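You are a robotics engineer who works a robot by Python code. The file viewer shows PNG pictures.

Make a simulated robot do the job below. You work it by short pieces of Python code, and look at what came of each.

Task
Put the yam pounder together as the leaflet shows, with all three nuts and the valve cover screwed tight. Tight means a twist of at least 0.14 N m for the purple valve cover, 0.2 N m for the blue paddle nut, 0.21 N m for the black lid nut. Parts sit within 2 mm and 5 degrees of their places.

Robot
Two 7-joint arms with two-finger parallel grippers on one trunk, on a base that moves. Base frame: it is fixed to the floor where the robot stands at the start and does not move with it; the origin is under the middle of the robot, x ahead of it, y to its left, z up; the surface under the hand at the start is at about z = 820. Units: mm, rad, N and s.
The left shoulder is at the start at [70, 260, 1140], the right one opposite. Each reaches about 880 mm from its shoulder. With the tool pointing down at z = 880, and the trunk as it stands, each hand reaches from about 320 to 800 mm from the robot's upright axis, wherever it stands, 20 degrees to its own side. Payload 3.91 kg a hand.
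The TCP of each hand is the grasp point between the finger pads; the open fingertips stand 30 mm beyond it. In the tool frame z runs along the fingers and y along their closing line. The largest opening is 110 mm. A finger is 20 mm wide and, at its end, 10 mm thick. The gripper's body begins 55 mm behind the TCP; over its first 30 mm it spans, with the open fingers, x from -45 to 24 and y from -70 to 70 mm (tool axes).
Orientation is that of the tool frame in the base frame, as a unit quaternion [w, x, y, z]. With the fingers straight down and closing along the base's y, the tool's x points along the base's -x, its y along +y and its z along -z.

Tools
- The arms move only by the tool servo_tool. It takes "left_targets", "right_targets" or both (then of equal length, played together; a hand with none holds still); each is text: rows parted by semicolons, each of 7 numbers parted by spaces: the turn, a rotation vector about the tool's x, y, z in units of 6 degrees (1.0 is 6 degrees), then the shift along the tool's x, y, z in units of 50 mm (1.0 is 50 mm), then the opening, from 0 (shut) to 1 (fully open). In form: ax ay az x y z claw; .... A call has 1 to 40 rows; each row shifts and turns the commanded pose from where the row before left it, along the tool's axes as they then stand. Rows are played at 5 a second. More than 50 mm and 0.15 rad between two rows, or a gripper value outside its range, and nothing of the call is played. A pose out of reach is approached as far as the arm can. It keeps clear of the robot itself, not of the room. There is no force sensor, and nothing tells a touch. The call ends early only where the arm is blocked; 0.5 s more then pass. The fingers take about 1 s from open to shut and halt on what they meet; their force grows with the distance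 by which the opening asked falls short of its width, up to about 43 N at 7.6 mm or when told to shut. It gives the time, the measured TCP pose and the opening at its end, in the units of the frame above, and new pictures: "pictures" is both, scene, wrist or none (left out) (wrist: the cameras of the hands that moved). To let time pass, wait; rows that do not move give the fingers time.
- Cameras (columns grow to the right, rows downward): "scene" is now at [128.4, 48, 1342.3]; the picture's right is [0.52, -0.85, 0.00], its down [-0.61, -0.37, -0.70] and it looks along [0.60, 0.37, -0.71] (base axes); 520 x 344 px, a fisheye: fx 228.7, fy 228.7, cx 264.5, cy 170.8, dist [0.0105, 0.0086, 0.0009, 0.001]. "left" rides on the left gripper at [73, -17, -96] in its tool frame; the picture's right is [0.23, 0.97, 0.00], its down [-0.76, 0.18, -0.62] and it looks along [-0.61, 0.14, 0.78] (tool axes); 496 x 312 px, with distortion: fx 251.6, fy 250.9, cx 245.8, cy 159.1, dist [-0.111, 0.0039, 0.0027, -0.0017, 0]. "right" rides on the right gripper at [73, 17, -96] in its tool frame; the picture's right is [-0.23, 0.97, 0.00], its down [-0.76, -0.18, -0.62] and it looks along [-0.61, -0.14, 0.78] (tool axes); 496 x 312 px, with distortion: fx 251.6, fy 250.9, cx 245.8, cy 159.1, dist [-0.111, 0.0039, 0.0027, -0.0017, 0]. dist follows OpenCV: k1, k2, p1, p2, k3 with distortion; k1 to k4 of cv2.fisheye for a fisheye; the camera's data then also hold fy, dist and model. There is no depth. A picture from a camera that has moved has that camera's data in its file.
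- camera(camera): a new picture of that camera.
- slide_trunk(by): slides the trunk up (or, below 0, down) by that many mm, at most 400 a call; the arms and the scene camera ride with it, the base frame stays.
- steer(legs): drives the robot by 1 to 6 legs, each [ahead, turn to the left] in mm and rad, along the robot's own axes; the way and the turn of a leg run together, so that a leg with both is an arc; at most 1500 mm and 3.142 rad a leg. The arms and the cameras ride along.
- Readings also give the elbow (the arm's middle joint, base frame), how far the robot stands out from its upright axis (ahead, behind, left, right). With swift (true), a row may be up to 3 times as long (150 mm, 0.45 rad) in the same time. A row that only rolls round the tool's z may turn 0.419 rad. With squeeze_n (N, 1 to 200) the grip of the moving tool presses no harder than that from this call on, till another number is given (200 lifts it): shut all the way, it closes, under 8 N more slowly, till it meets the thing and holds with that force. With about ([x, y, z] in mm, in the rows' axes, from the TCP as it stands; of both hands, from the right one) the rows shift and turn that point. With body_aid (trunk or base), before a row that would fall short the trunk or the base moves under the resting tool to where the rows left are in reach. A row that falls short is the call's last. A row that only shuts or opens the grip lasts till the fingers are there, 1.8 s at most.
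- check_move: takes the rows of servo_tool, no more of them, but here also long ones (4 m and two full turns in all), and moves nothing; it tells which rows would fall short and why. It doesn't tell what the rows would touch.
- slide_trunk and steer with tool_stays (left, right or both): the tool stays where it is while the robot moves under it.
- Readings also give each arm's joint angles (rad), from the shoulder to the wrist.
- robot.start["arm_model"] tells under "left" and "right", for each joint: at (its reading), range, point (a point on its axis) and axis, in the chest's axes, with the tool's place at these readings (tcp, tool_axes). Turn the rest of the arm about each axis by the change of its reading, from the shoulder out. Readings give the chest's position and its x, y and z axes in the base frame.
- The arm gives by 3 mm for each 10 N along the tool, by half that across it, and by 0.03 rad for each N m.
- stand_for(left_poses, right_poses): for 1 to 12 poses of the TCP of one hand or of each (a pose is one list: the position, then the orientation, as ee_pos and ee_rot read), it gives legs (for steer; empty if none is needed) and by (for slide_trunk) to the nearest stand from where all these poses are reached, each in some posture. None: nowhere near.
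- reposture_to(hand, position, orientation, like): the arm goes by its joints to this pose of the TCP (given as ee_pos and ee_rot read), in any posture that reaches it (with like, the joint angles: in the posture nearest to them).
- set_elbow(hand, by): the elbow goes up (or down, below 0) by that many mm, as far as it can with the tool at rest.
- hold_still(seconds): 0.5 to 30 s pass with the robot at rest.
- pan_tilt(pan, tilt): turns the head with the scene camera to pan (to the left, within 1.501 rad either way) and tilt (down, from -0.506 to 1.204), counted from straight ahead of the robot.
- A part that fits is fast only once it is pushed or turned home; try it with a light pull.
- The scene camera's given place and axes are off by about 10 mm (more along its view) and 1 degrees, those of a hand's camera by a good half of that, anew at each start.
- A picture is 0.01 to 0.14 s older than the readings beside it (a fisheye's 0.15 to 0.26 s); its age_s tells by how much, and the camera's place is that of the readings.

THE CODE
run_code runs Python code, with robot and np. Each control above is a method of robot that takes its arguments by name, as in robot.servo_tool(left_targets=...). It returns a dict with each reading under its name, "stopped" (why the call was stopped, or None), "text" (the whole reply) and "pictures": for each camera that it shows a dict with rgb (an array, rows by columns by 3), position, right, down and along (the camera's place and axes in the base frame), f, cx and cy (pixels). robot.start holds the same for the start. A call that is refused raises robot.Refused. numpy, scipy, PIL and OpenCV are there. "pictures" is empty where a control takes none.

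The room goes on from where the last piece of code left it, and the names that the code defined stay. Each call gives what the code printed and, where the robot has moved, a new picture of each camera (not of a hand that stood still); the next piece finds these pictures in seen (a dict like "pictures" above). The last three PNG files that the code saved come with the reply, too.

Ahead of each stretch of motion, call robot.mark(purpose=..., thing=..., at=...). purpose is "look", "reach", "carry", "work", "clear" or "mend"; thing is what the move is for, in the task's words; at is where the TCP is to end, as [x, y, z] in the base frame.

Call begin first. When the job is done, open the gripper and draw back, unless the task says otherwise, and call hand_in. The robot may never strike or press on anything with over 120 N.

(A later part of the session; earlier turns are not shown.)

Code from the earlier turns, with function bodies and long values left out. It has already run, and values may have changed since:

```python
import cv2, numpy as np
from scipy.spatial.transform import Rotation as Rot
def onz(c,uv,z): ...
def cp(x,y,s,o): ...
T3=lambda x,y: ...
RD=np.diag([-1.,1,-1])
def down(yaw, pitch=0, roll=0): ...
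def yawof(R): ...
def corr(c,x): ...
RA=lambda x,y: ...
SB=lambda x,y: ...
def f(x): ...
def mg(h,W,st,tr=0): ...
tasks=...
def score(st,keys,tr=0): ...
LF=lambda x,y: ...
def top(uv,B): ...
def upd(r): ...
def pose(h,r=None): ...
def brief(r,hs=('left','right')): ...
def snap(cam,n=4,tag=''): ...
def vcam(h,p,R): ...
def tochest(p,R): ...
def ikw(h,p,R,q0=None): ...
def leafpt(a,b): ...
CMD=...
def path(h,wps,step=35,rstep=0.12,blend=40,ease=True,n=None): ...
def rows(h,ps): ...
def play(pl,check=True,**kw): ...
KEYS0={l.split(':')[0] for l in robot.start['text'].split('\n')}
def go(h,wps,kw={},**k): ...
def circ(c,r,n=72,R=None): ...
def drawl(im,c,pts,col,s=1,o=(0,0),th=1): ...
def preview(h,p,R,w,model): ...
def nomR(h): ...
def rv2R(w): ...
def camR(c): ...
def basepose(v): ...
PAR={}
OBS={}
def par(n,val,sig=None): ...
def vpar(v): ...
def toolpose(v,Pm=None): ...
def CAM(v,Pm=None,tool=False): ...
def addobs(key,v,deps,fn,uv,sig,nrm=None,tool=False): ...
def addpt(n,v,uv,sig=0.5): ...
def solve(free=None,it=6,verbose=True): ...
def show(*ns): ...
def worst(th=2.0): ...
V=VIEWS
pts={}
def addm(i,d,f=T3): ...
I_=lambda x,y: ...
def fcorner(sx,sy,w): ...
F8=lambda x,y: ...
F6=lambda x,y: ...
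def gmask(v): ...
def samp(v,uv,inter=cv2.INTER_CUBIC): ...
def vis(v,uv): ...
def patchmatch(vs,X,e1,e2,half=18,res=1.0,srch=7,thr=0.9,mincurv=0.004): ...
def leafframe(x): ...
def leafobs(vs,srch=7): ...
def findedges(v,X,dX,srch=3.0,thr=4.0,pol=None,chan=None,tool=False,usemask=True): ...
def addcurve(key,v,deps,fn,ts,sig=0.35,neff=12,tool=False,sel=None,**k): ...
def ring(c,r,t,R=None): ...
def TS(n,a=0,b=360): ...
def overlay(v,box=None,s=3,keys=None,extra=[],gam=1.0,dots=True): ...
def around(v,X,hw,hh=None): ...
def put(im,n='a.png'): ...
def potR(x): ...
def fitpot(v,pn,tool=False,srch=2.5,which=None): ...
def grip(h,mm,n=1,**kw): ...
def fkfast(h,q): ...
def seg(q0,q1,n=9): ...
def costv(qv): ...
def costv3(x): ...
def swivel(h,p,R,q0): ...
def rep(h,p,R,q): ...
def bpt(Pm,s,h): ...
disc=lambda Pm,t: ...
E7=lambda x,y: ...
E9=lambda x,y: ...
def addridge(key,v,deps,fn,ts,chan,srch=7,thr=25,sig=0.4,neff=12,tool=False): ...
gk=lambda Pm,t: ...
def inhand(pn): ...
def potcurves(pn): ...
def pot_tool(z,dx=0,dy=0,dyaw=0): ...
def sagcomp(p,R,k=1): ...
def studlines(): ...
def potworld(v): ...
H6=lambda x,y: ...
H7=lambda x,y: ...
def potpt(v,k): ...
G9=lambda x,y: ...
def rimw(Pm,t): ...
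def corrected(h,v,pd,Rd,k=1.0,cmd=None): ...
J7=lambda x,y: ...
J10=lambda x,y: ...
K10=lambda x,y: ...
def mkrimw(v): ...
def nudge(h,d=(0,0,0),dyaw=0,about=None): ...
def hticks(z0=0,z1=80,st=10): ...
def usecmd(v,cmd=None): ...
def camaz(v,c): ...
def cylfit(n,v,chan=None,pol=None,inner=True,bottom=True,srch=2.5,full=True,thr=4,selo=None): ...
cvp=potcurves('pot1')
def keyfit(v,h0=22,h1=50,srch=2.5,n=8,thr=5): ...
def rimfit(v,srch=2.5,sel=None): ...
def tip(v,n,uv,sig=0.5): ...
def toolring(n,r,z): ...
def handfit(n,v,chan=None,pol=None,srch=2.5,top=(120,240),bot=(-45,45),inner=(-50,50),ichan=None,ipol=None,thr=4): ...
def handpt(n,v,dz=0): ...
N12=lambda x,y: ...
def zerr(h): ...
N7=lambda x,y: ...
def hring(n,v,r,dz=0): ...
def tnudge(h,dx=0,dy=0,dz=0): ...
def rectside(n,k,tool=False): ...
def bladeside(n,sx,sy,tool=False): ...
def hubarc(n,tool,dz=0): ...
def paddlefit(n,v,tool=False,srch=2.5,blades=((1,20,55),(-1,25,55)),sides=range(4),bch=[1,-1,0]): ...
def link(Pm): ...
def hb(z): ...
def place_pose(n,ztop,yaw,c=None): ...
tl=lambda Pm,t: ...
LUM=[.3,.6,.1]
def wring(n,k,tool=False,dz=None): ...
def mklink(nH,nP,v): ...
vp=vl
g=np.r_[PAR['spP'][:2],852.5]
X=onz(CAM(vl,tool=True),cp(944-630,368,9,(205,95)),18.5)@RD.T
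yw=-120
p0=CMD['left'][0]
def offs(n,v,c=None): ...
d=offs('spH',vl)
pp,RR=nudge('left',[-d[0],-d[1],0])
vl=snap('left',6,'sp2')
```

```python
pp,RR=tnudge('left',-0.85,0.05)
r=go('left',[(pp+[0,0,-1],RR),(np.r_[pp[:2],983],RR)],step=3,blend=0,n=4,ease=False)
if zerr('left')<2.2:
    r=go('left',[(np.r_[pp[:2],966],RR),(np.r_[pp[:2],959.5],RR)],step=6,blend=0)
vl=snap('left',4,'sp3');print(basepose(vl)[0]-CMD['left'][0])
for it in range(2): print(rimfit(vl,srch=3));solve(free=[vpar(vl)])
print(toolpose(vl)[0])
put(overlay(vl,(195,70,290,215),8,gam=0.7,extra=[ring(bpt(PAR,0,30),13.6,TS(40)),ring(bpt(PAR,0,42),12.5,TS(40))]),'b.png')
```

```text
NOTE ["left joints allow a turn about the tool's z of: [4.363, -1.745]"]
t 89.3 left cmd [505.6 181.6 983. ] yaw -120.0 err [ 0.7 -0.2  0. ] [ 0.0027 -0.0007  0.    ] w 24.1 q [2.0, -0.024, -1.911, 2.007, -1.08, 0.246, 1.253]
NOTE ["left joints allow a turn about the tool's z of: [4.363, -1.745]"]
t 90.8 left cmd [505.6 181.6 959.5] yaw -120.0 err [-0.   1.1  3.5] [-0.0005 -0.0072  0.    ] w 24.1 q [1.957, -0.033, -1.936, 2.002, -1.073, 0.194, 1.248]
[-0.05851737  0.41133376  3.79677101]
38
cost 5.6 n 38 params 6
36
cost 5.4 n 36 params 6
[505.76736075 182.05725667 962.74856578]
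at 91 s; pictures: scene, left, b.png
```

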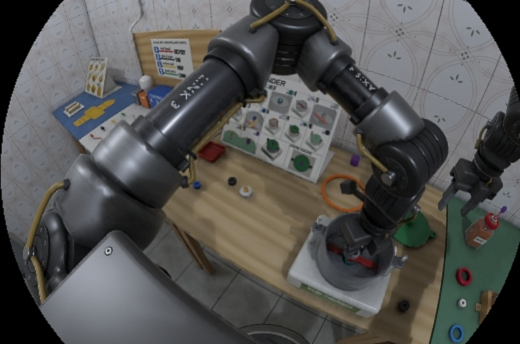

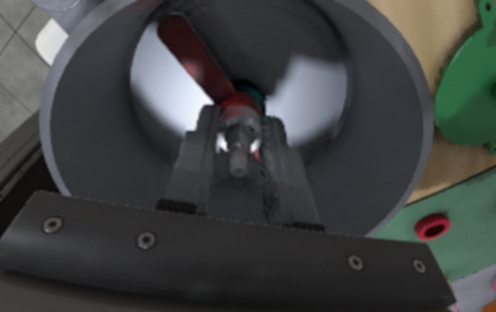

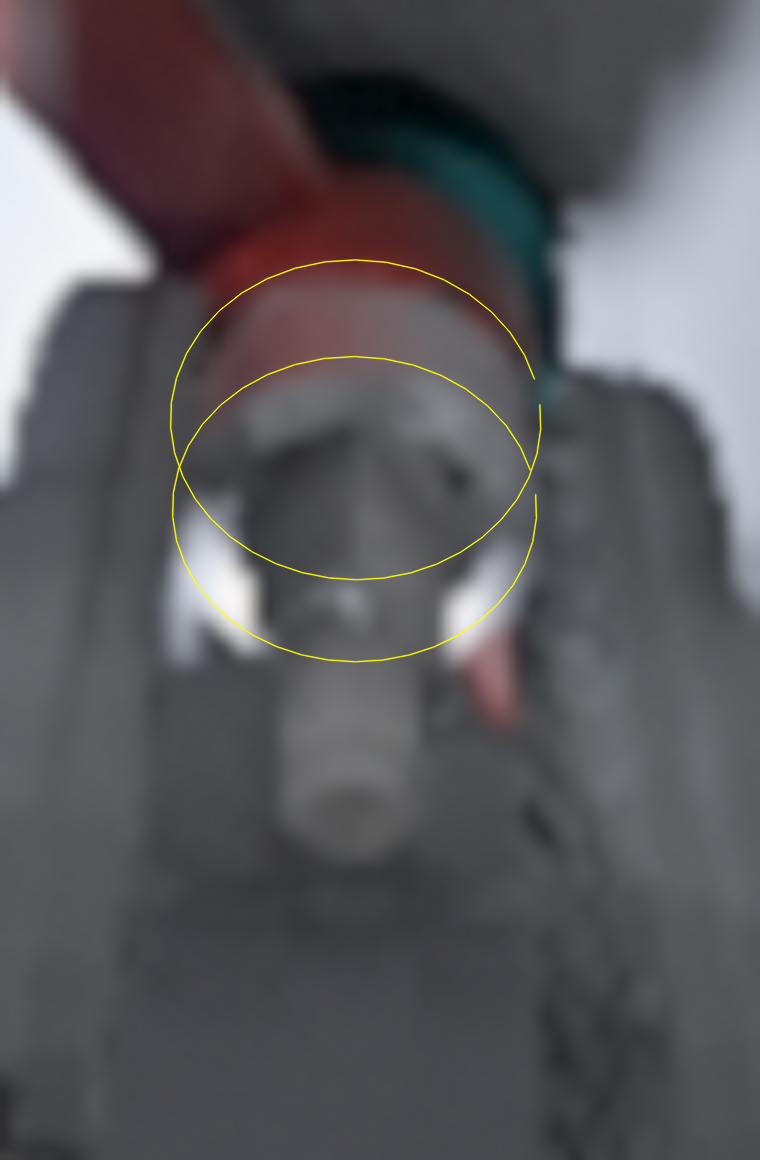

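```python
p0,RR=CMD['left']
robot.mark(purpose='clear',thing='grey spacer',at=[p0[0],p0[1],1060])
r=play({'left':[(np.r_[p0[:2],962.5],RR,0),(np.r_[p0[:2],962.5],RR,40/110),(np.r_[p0[:2],962.5],RR,40/110)]})
robot.mark(purpose='reach',thing='blue paddle nut',at=[403,689,935])
r=go('left',[(np.r_[p0[:2],1072],None,44),([440,480,1060],down(-80),52),([403,689,935],down(-50),60)],step=42,blend=45)
vl=snap('left',6,'bluepre');usecmd(vl);vs=snap('scene',6,'spdone')
put(overlay(vl,None,3),'a.png');put(overlay(vs,(300,205,420,305),9),'b.png')
for i,u in [(5,T3(920,447)),(5,T3(1480,352)),(5,T3(470,537)),(42,T3(1270,716)),(42,T3(1480,497)),(3,T3(1340,578))]:
    X=onz(CAM(V[i]),u,820);print(np.round(X),round(X[0]*.969+X[1]*.247))
show('yellow','purple')
for hd in (34,38,42):
    stn=(121,83,hd);tasks['yellow']=('right',[918,130,853]);print(hd,{k:round(v,2) for k,v in score(stn,['yellow','blue','ctrR','ctrRhi'],60).items()},mg('right',[918,130,930],stn,60),mg('right',[700,40,1060],stn,60))
```

```text
NOTE ["left joints allow a turn about the tool's z of: [4.363, -1.745]"]
t 91.7 left cmd [505.6 181.6 962.5] yaw -120.0 err [0.1 0.8 0.6] [ 0.0003 -0.0045  0.    ] w 39.8 q [1.957, -0.031, -1.936, 2.007, -1.073, 0.194, 1.25]
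NOTE ["left joints allow a turn about the tool's z of: [4.014, -1.92]"]
t 96.0 left cmd [403. 689. 935.] yaw -50.0 err [-1.2  0.  -1.3] [-0.0035 -0.0028 -0.001 ] w 58.8 q [2.152, 1.218, -2.374, 1.874, -1.274, 0.11, 1.051]
[1.044e+03 1.000e+00 8.200e+02] 1012
[927. 484. 820.] 1018
[1153. -388.  820.] 1021
[1046.   31.  820.] 1021
[983. 242. 820.] 1013
[1.049e+03 1.000e+00 8.200e+02] 1017
yellow [919.64, 129.81, 836.52] +- [1.3, 0.79, 1.26]
purple [886.92, 378.51, 847.13] +- [1.38, 1.77, 1.61]
34 {'yellow': -0.11, 'blue': 0.37, 'ctrR': 0.18, 'ctrRhi': 0.17} -0.026038245776875496 0.22934966523457306
38 {'yellow': 0.18, 'blue': 0.37, 'ctrR': 0.11, 'ctrRhi': 0.1} 0.17419019009462938 0.19166178660883418
42 {'yellow': 0.31, 'blue': 0.37, 'ctrR': 0.05, 'ctrRhi': 0.04} 0.23574098408834593 0.12057248929432407
at 96 s; pictures: scene, left, a.png, b.png
```

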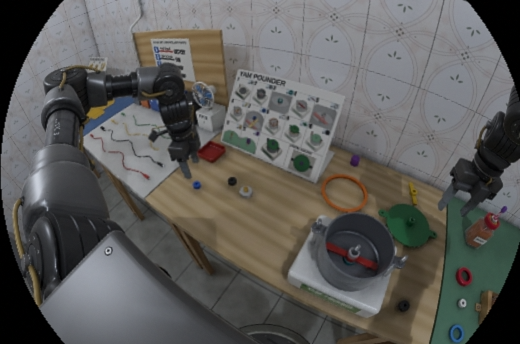

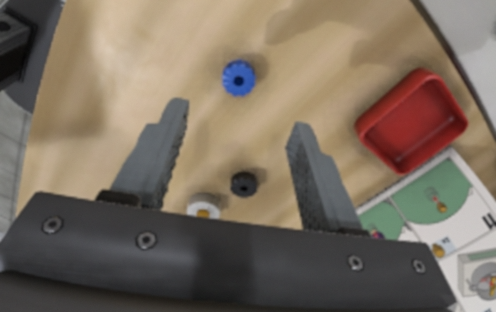

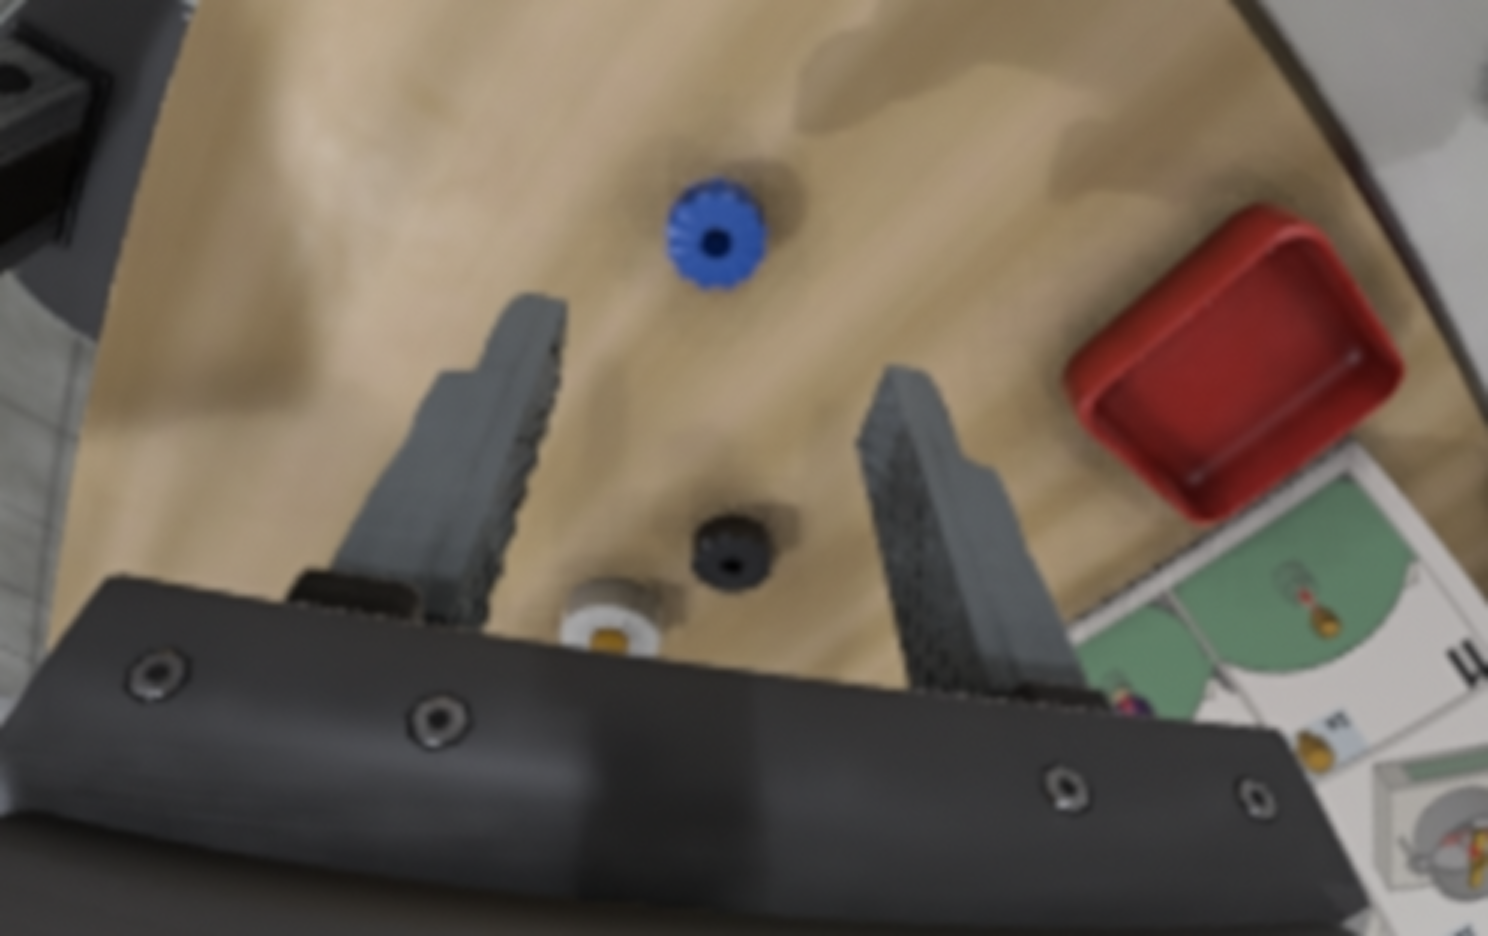

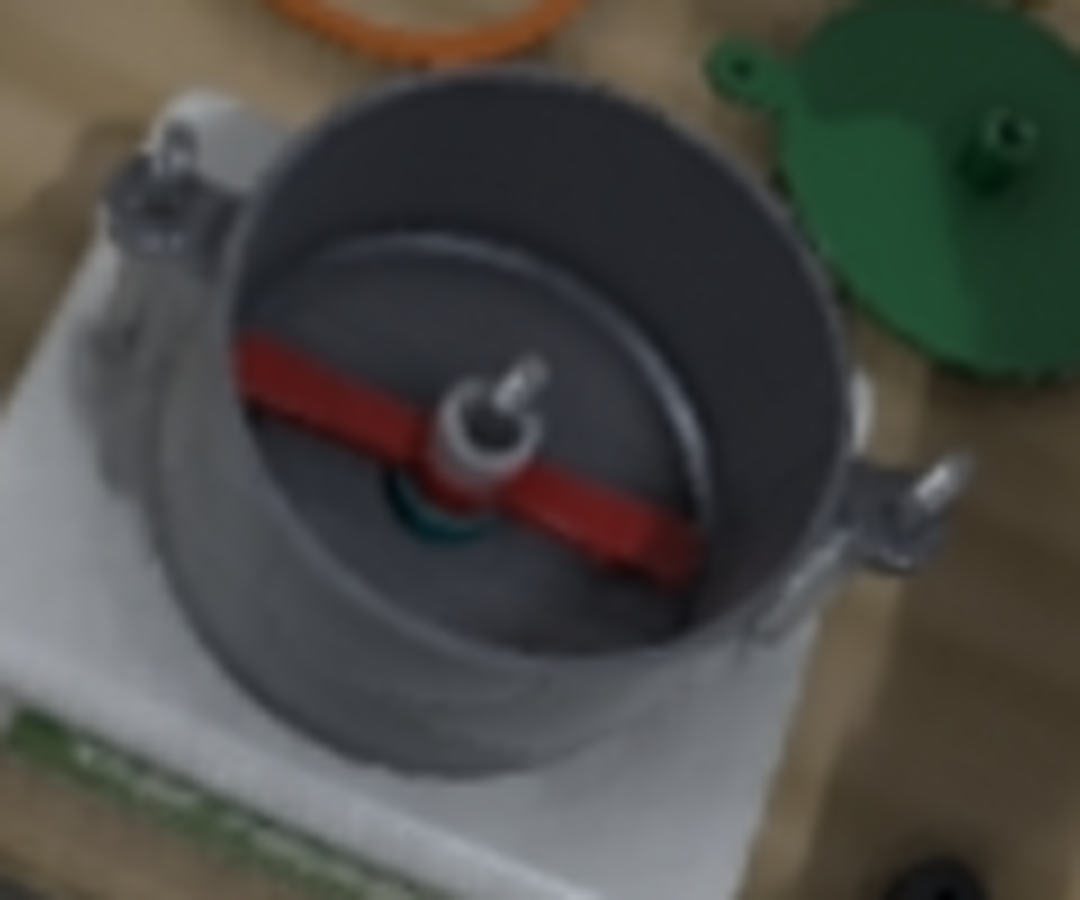

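```python
robot.mark(purpose='reach',thing='yellow paddle',at=[919.6,129.8,853])
r=upd(robot.steer(legs=[[0,0.47]],tool_stays='both'));brief(r)
print([l for l in r['text'].split('\n') if l.split(':')[0] not in KEYS0])
for h in CMD: p,R=pose(h);print(h,p-CMD[h][0],Rot.from_matrix(R@CMD[h][1].T).as_rotvec())
v2=snap('left',6,'bluepre2');vr=snap('right',6,'turned');vs=snap('scene',6,'turned')
print(basepose(v2)[0]-CMD['left'][0],basepose(vr)[0]-CMD['right'][0])
put(overlay(vs,None,3),'a.png')
```

```text
t 100.7 stopped None base [120.7, 85.8, 0.708] chest [121.2, 82.6, 1201.0]
  left [405.3 688.  933.5] yaw -50.57 zdir [-0.0027 -0.001  -1.    ] w 58.8 q [1.862, 0.417, -2.224, 1.386, -1.094, 0.358, 0.949]
  right [ 699.3   35.3 1057.9] yaw -155.40 zdir [ 2.e-03  4.e-04 -1.e+00] w 59.1 q [2.449, 0.997, -2.337, 2.164, -1.339, 0.365, -0.264]
[]
left [ 2.3 -1.  -1.5] [-0.0009676   0.00265847 -0.00989532]
right [-0.7 -4.7 -2.1] [ 0.0004329  -0.00195269 -0.00702128]
[ 3.02250375 -1.53418428 -2.00575991] [ 0.06250909 -4.52033529 -2.14255756]
at 101 s; pictures: scene, right, left, a.png
```

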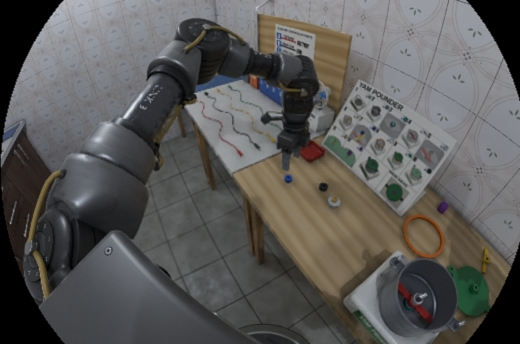

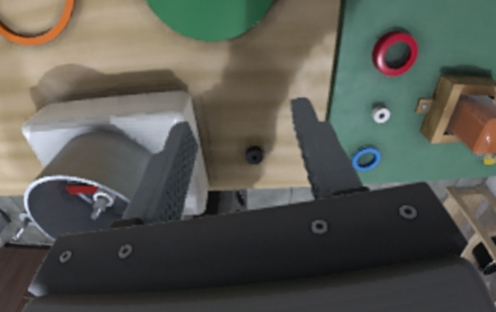

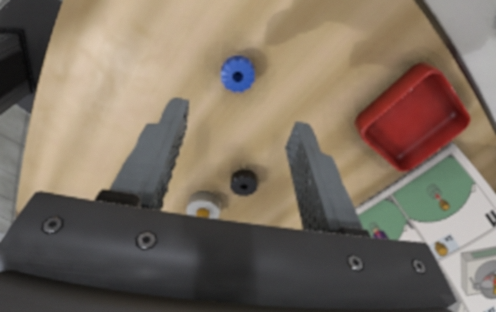

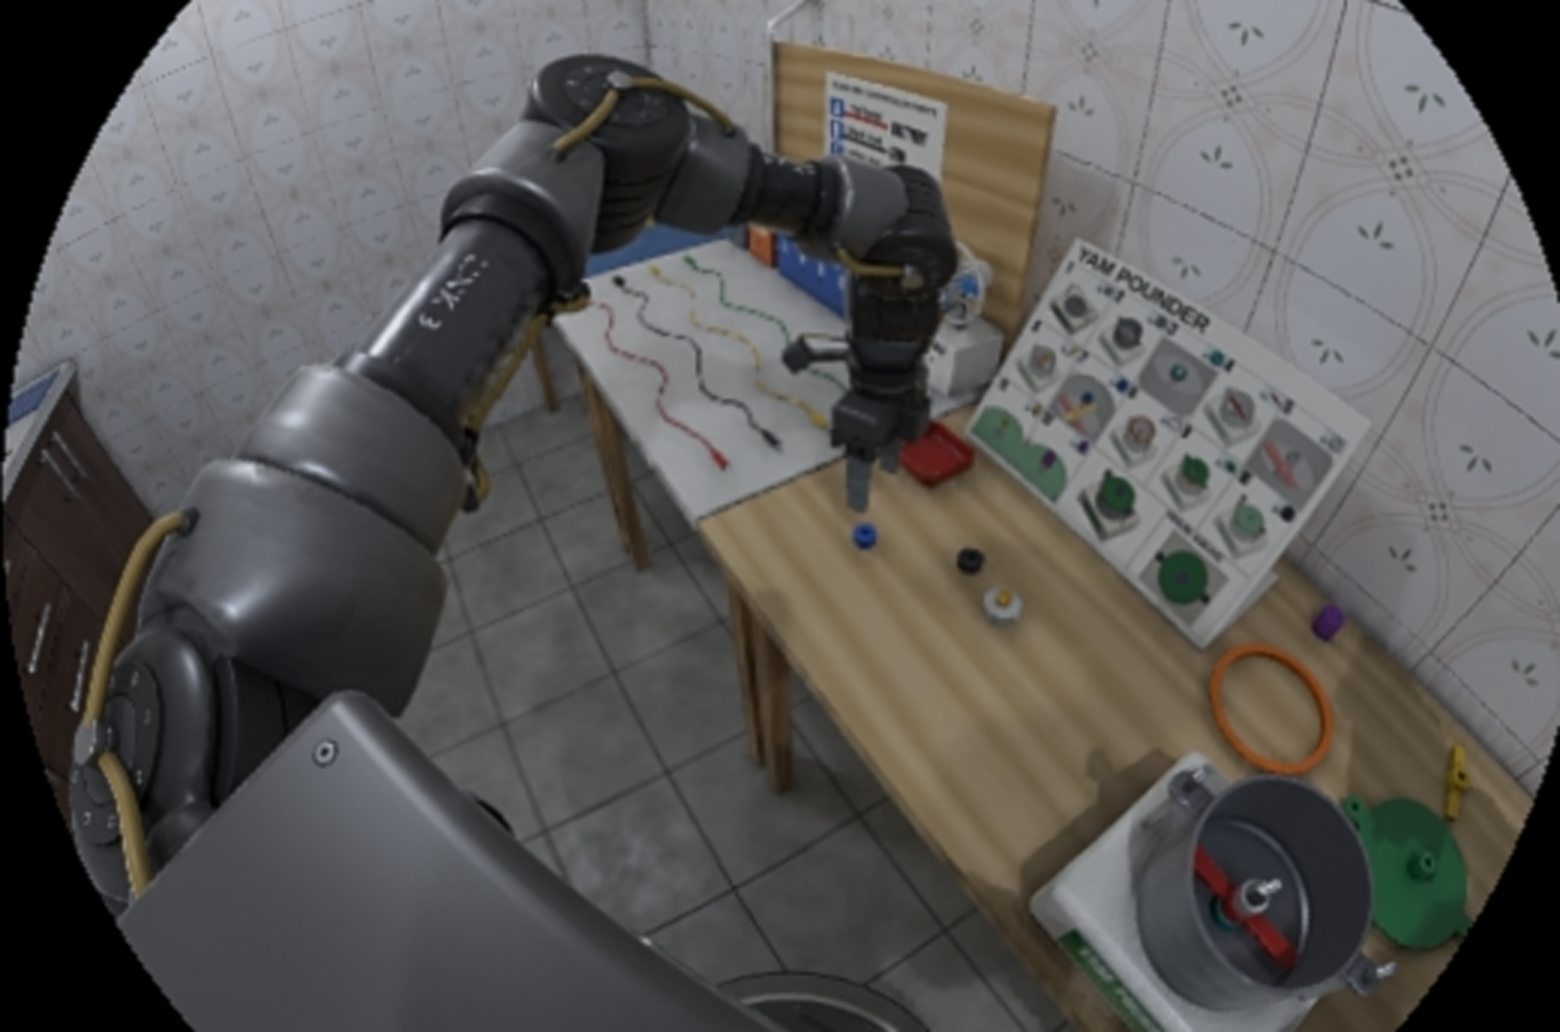

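```python
CMD['left']=basepose(v2);CMD['right']=basepose(vr)
CMD={h:(np.array(p),R.copy()) for h,(p,R) in CMD.items()}
vb2=v2
ps=path('right',[([830,85,1020],down(118),58),([919.6,129.8,918],down(32),58)],step=40,rstep=0.14,blend=60)
print(robot.check_move(right_targets=rows('right',ps+[(np.array([919.6,129.8,885]),down(32),.4),(np.array([919.6,129.8,853]),down(32),.4)]))['text'])
r=play({'right':ps})
vr=snap('right',6,'yelpre')
print(basepose(vr)[0]-CMD['right'][0],Rot.from_matrix(basepose(vr)[1]@CMD['right'][1].T).as_rotvec())
put(overlay(vr,None,3),'a.png')
```

```text
every row is in reach
NOTE ["right joints allow a turn about the tool's z of: [1.222, -5.236]"]
t 106.1 right cmd [919.6 129.8 918. ] yaw 32.0 err [-0.8  0.  -0.6] [0.0014 0.0025 0.0028] w 57.9 q [1.684, 0.569, -2.131, 0.742, -1.292, 0.431, 1.922]
[-0.95866749 -0.06285855 -0.68315751] [0.00094382 0.0032092  0.00249452]
at 106 s; pictures: scene, right, a.png
```

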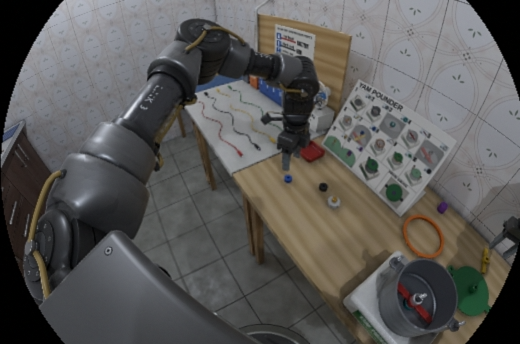

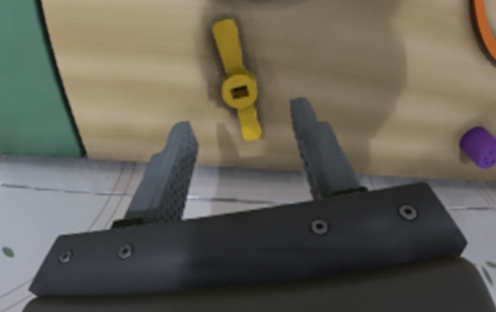

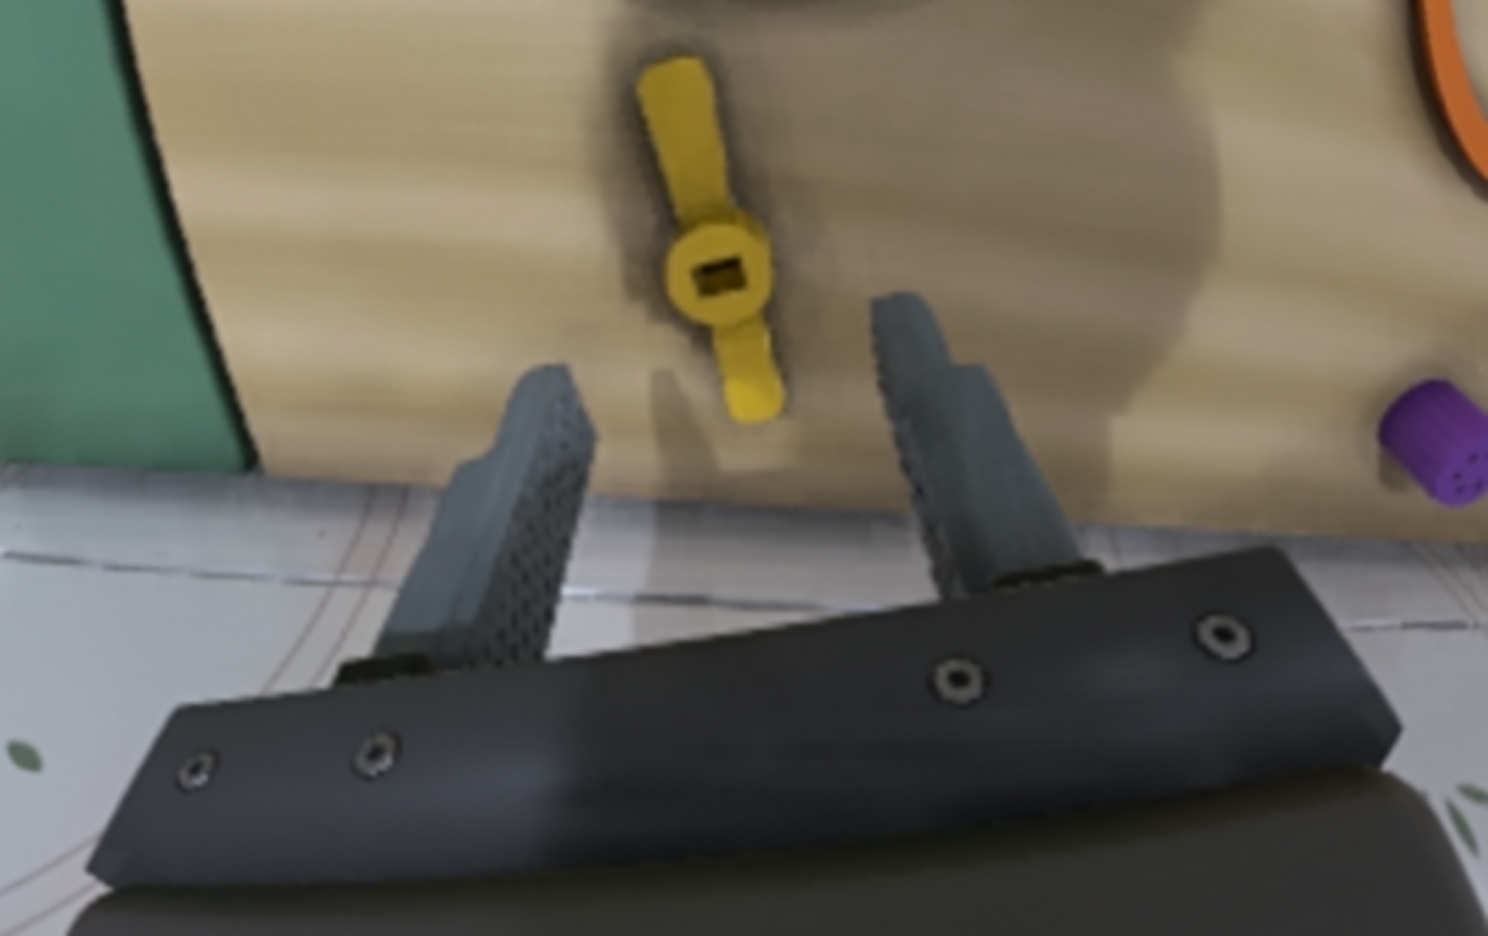

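```python
par('yelP',[*onz(CAM(vr),T3(719,276),835.5),32,4.3,6.4,13.5],[5,5,1.2,5,1,1,1]);par('yelB',[8,1.1,11],[2,2,2])
addpt('purple',vr,T3(1467,476),0.7)
YCH=[.5,.5,-1]
for it in range(2):
    print(paddlefit('yelP',vr,srch=2.5,blades=((1,25,45),(-1,20,45)),bch=YCH),addridge('gask',vr,['gask0'],gk,TS(96),[1,-1.3,0.3],thr=12,srch=10));solve()
show('yelP','yelB','purple','x_right',vpar(vr));worst(1.8)
vp=vr
g=np.r_[PAR['yelP'][:2],853.5]-(toolpose(vr)[0]-CMD['right'][0])*[.7,.7,0];yw=PAR['yelP'][3]
r=go('right',[(g+[0,0,25],down(yw),46),(g,None,42)],step=20,blend=0)
r=grip('right',0,squeeze_n=30)
vr=snap('right',6,'yelgrip');print(basepose(vr)[0]-CMD['right'][0])
put(np.hstack([overlay(vp,(190,5,290,150),7),overlay(vr,(170,10,315,213),5,extra=[rectside('yelP',k)(PAR,np.array([-1,1.])) for k in range(4)])]),'a.png')
```

```text
code40:3: RuntimeWarning: invalid value encountered in divide
  ts=np.array(ts,float);c=CAM(v,tool=tool);X=fn(PAR,ts);uv=proj(c,X);t=proj(c,fn(PAR,ts+1e-3))-uv;t/=np.linalg.norm(t,axis=1,keepdims=True);n=np.stack([t[:,1],-t[:,0]],1)
[6, 6, 6, 6, 12, 12, 12, 12] 4
cost 948.9 n 3510 params 536
[6, 6, 6, 6, 12, 12, 12, 12] 5
cost 950.2 n 3511 params 536
yelP [920.44, 128.64, 835.49, 32.54, 4.41, 6.51, 13.5] +- [0.72, 0.5, 1.19, 0.21, 0.09, 0.09, 1.0]
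yelB [8.22, 1.95, 10.58] +- [0.16, 0.61, 1.05]
purple [888.97, 380.02, 846.74] +- [0.89, 1.55, 1.24]
x_right [1.9455, 0.6113, -3.757, -0.0006, 0.0057, -0.0037] +- [0.237, 0.3407, 0.3844, 0.001, 0.0009, 0.0008]
v58 [-0.6553, 0.1532, 0.0348, -0.0001, 0.0006, 0.0006] +- [0.43, 0.47, 0.44, 0.0, 0.0, 0.0]
NOTE ["right joints allow a turn about the tool's z of: [1.396, -5.236]"]
t 107.7 right cmd [921.6 128.6 853.5] yaw 32.5 err [-0.3  0.5  0.2] [-0.0033 -0.003   0.0015] w 42.7 q [1.55, 0.525, -2.166, 0.637, -1.168, 0.461, 1.918]
NOTE ["right joints allow a turn about the tool's z of: [1.396, -5.236]"]
t 109.3 right cmd [921.6 128.6 853.5] yaw 32.5 err [-0.5  1.   0.3] [-0.0044  0.0008  0.004 ] w 26.7 q [1.55, 0.524, -2.166, 0.632, -1.168, 0.463, 1.918]
[0.96168794 1.1742662  0.69469059]
at 109 s; pictures: scene, right, a.png
```

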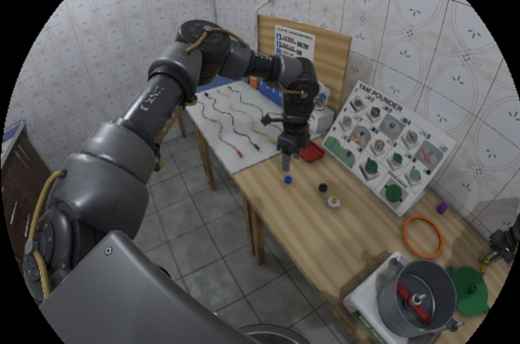

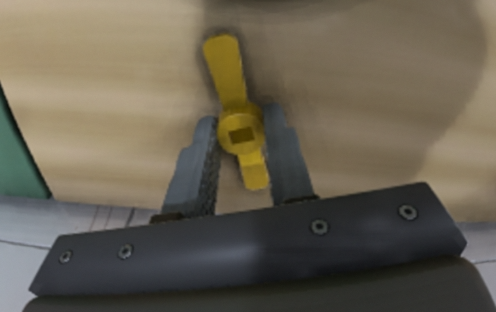

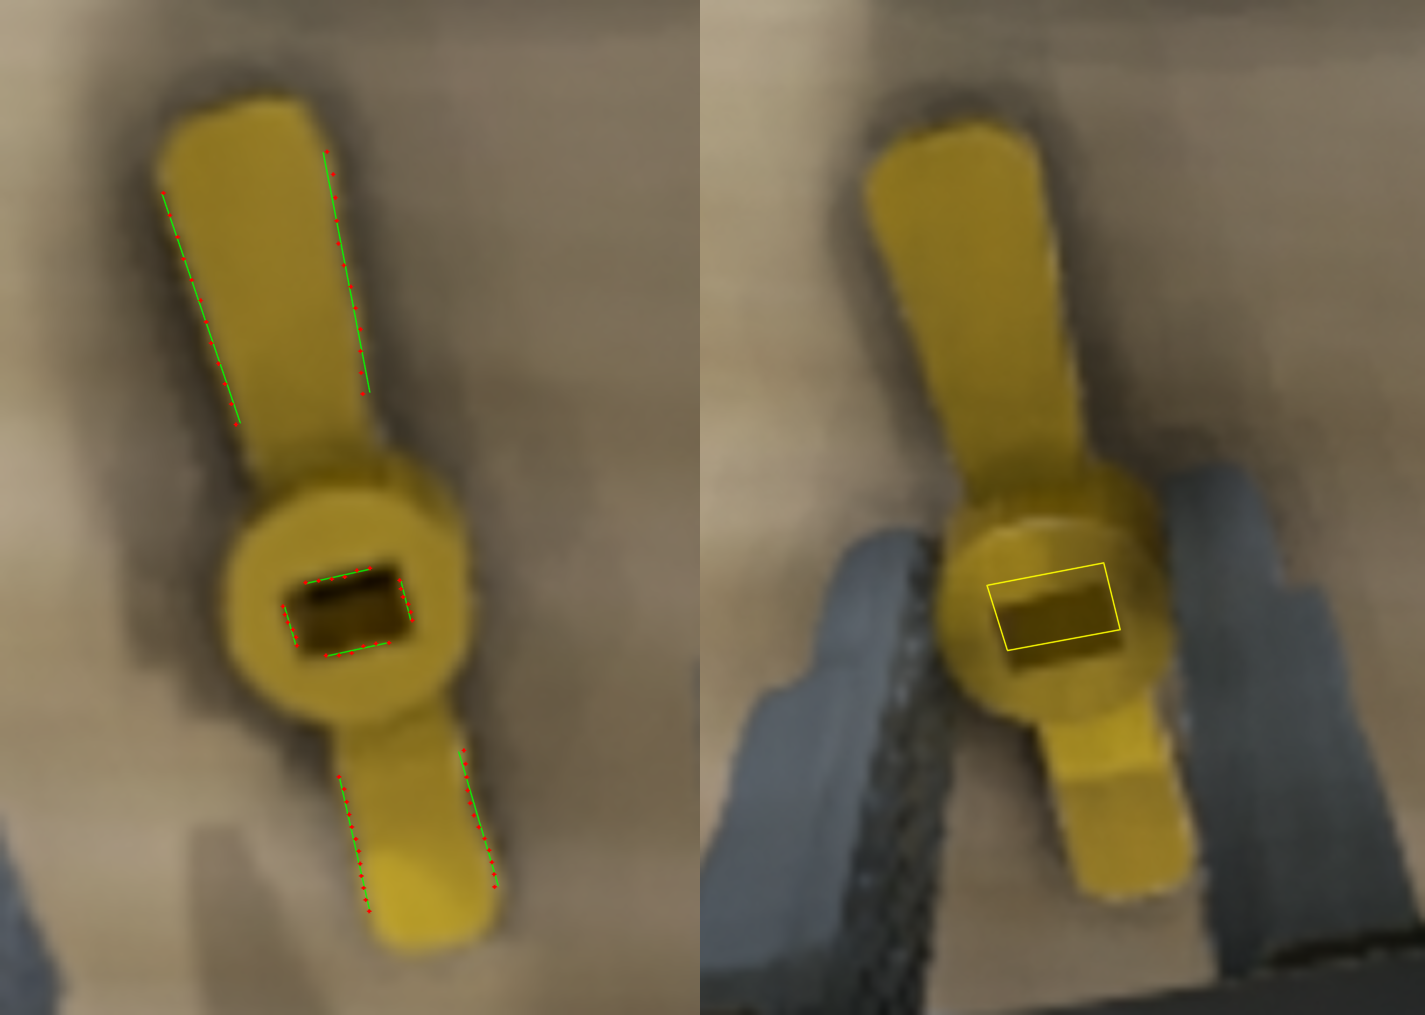

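```python
usecmd(vr)
X=onz(CAM(vr,tool=True),cp(1060-700,627,5,(170,10)),18)@RD.T
par('yelH',[*X,0,4.45,6.5,13.5],[4,4,1.2,5,.3,.3,.5])
def mklink2(nH,nP,v):
    def link(Pm):
        p,R=toolpose(v,Pm);d=R.T@(p+R@RD@Pm[nH][:3]-Pm[nP][:3]);return np.array([d[0]/0.3,d[2]/0.2])
    OBS[(nH+'link',v['id'])]=([nH,nP,vpar(v)],link,1)
mklink2('yelH','yelP',vr)
for it in range(2):
    print(paddlefit('yelH',vr,tool=True,srch=2.5,blades=((1,30,45),(-1,20,45)),bch=YCH));solve()
show('yelH','yelP',vpar(vr),vpar(vp));worst(1.8)
bx,by=PAR['base'][:2]
robot.mark(purpose='carry',thing='yellow paddle',at=[bx,by,976])
p0=CMD['right'][0]
r=go('right',[(p0+[0,0,60],None),([860,120,1000],down(80)),([720,110,1060],down(150))],step=42,rstep=0.14,blend=40)
r=upd(robot.steer(legs=[[0,-0.47]],tool_stays='both'));brief(r)
vl=snap('left',6,'bluepre3');vr=snap('right',6,'turnedback')
for h,v in (('left',vl),('right',vr)): print(basepose(v)[0]-CMD[h][0]);CMD[h]=(basepose(v)[0].copy(),basepose(v)[1].copy())
put(overlay(vr,None,3),'a.png')
```

```text
[6, 6, 6, 6, 12, 12, 12, 12]
cost 970.3 n 3585 params 549
[6, 6, 6, 6, 12, 12, 12, 12]
cost 969.9 n 3585 params 549
yelH [-0.35, 0.16, -17.46, -0.01, 4.55, 6.55, 13.5] +- [0.59, 0.22, 0.82, 0.15, 0.07, 0.07, 0.5]
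yelP [920.77, 128.92, 835.97, 32.55, 4.41, 6.5, 13.5] +- [0.6, 0.47, 0.86, 0.21, 0.09, 0.09, 1.0]
v59 [-0.547, -0.3515, -0.3868, -0.0, 0.0001, 0.0] +- [0.43, 0.47, 0.46, 0.0, 0.0, 0.0]
v58 [-0.1996, 0.4705, 0.2922, -0.0, 0.0004, 0.0008] +- [0.38, 0.44, 0.43, 0.0, 0.0, 0.0]
NOTE ["right joints allow a turn about the tool's z of: [2.269, -3.665]"]
t 113.5 right cmd [ 720.  110. 1060.] yaw 150.0 err [-1.4  1.   0.6] [ 0.0014 -0.0024  0.0016] w 26.7 q [2.267, 0.824, -2.208, 1.972, -1.306, 0.377, 0.707]
t 118.1 stopped None base [121.6, 80.4, 0.242] chest [119.7, 82.8, 1204.5]
  left [403.7 690.3 933.4] yaw -50.57 zdir [-9.0e-04 -1.8e-03 -1.0e+00] w 58.8 q [2.136, 1.215, -2.368, 1.871, -1.265, 0.103, 1.045]
  right [ 719.1  114.  1058.1] yaw 150.20 zdir [-1.9e-03  5.0e-04 -1.0e+00] w 26.7 q [2.068, 0.119, -2.119, 1.384, -1.185, 0.574, 0.431]
[-2.28322644  2.2290435   0.00575013]
[ 0.01396792  3.78958182 -1.99665143]
at 118 s; pictures: scene, right, a.png
```

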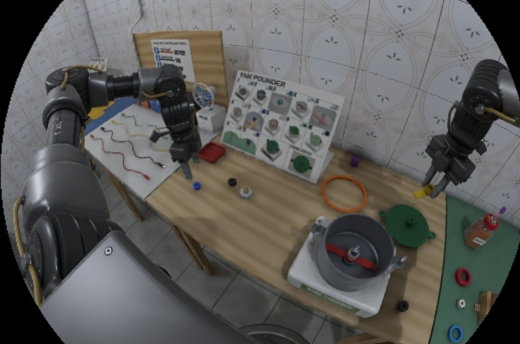

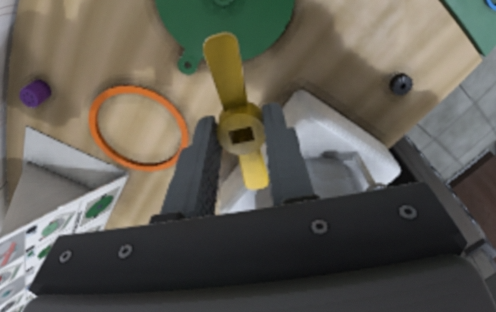

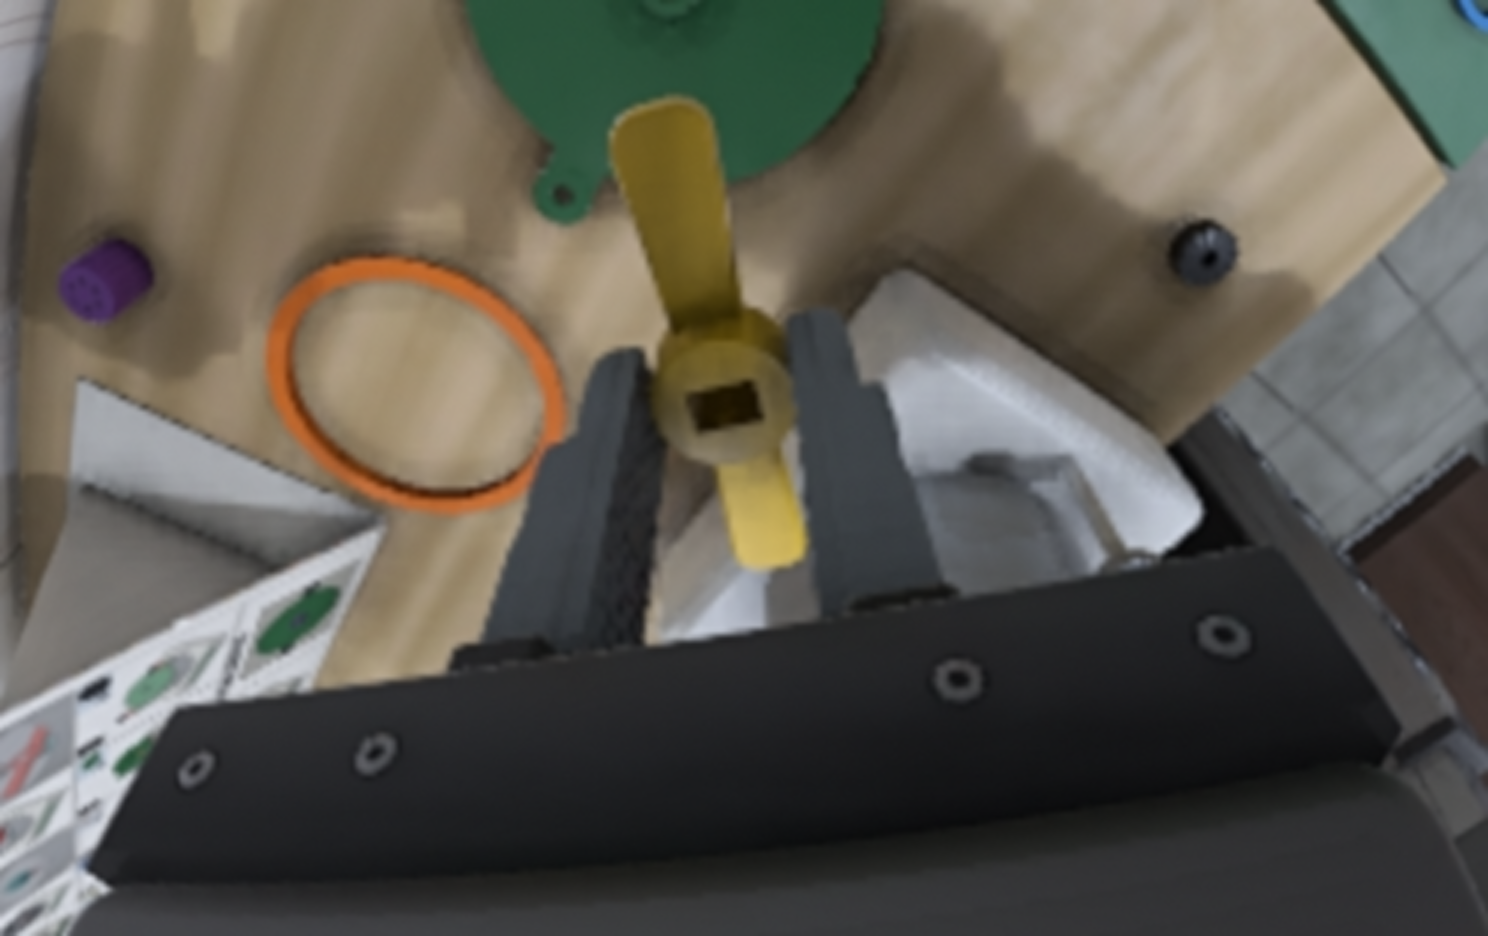

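```python
addpt('lidearL',vr,T3(563,195),0.5);addpt('purple',vr,T3(85,296),0.6);addpt('blackR',vr,T3(1210,257),0.5)
print(addridge('gask',vr,['gask0'],gk,TS(48),[1,-1.3,0.3],thr=12,srch=8));solve();show(vpar(vr),'purple')
CMD['right']=(toolpose(vr)[0].copy(),toolpose(vr)[1].copy())
yw=180+PAR['base'][3]-PAR['yelH'][3]
pp,RR=place_pose('yelH',999,yw);print(pp,yw)
r=go('right',[(np.r_[pp[:2],1060],RR),(pp,RR)],step=40,blend=35)
vr=snap('right',6,'yelhover');print(basepose(vr)[0]-CMD['right'][0])
put(overlay(vr,None,3,extra=studlines()+[cvp['rimin'](PAR,TS(60)),ring(bpt(PAR,0,43),12.5,TS(40))]),'a.png')
```

```text
37
cost 981.6 n 3628 params 555
v61 [-0.3439, 0.4844, -0.0414, 0.0003, 0.0005, -0.0] +- [0.37, 0.38, 0.4, 0.0, 0.0, 0.0]
purple [888.98, 380.65, 846.7] +- [0.8, 1.44, 1.24]
[ 505.08426161  181.38441648 1016.46053819] 195.50655131241365
NOTE ["right joints allow a turn about the tool's z of: [2.618, -3.491]"]
t 120.6 right cmd [ 505.1  181.4 1016.5] yaw -164.5 err [-1.5 -0.3  1.6] [0.     0.     0.0021] w 26.7 q [2.08, -0.035, -1.895, 1.993, -1.051, 0.332, 0.429]
[-1.49970898  0.13390275  1.7601725 ]
at 121 s; pictures: scene, right, a.png
```

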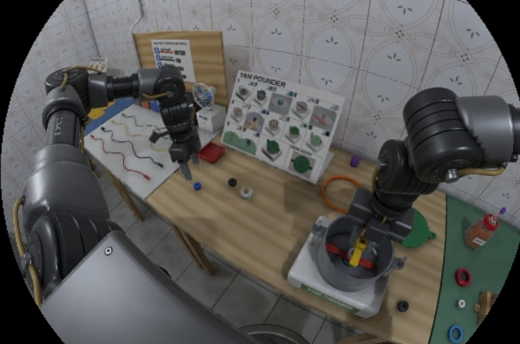

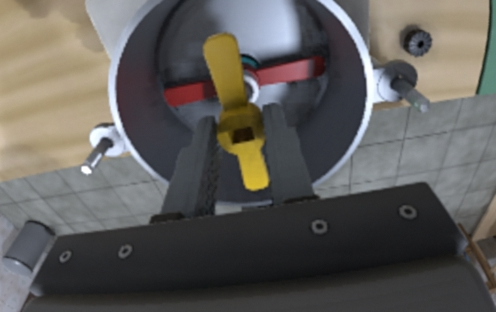

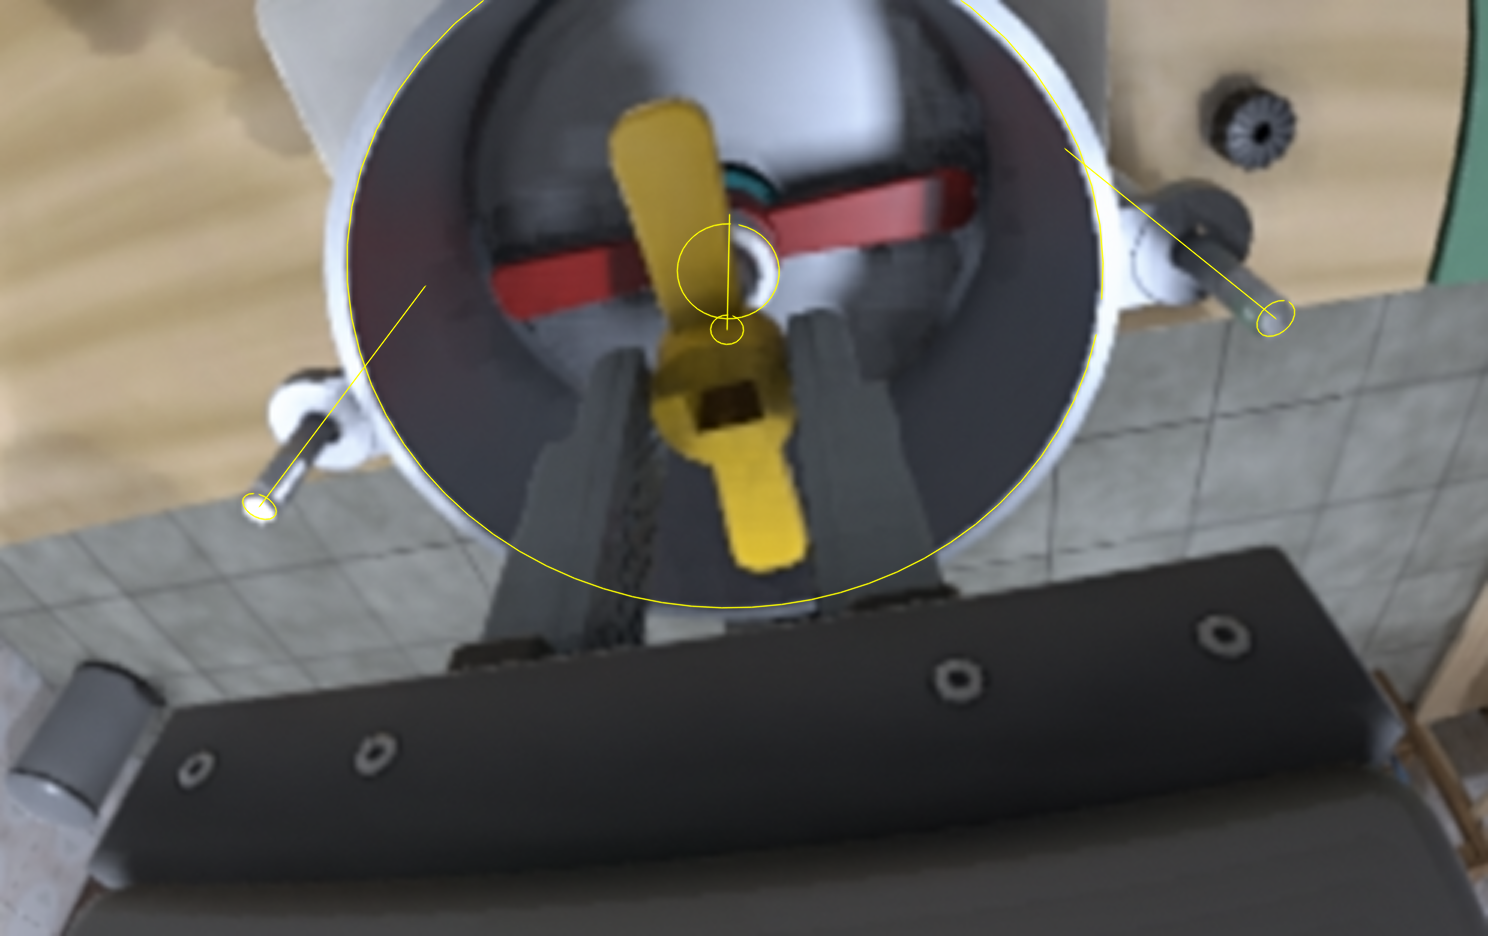

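```python
tip(vr,'stLT',T3(259,511));tip(vr,'stRT',T3(1274,323),0.7);addpt('blackR',vr,T3(1262,132),0.4)
for it in range(2): print(rimfit(vr),paddlefit('yelH',vr,tool=True,srch=2,blades=((1,25,45),(-1,25,45)),bch=YCH));solve()
worst(1.8);show('yelH','base',vpar(vr));d=offs('yelH',vr)
# re-base my tracked command on the fitted pose
CMD['right']=(toolpose(vr)[0]*1.0,CMD['right'][1])
pp,RR=nudge('right',[-d[0],-d[1],0],PAR['base'][3]+180-(yawof(toolpose(vr)[1])%360)-PAR['yelH'][3])
r=go('right',[(pp+[0,0,-8],RR),(np.r_[pp[:2],992.5],RR)],step=6,blend=0,n=5)
vr=snap('right',6,'yel2');usecmd(vr)
put(overlay(vr,(205,95,275,170),14,extra=studlines(),gam=0.8),'b.png')
```

```text
46 [6, 6, 6, 6, 12, 12, 12, 12]
cost 1020.1 n 3752 params 561
47 [6, 6, 6, 6, 12, 12, 12, 12]
cost 1021.7 n 3753 params 561
  bad ('stLF', 15) [-1.8  0. ]
yelH [-0.39, 0.21, -17.44, -0.07, 4.52, 6.52, 13.5] +- [0.59, 0.22, 0.81, 0.11, 0.06, 0.06, 0.5]
base [505.4, 181.33, 899.62, 15.5] +- [0.15, 0.15, 0.44, 0.08]
v62 [0.7638, -0.222, 0.1299, -0.0003, 0.0001, -0.0002] +- [0.18, 0.17, 0.2, 0.0, 0.0, 0.0]
offset world [ -0.62  -0.14 101.29] tool [-0.63 -0.03  0.  ] yaw -164.37 hand-cmd [-0.74 -0.09  1.89] tilt [-0.0004 -0.0004]
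NOTE ["right joints allow a turn about the tool's z of: [2.618, -3.491]"]
t 122.1 right cmd [505.  181.4 992.5] yaw -164.6 err [-0.4  0.7 -0.9] [-0.0003  0.002   0.0032] w 26.7 q [2.025, -0.052, -1.927, 1.986, -1.044, 0.271, 0.426]
at 122 s; pictures: scene, right, b.png
```

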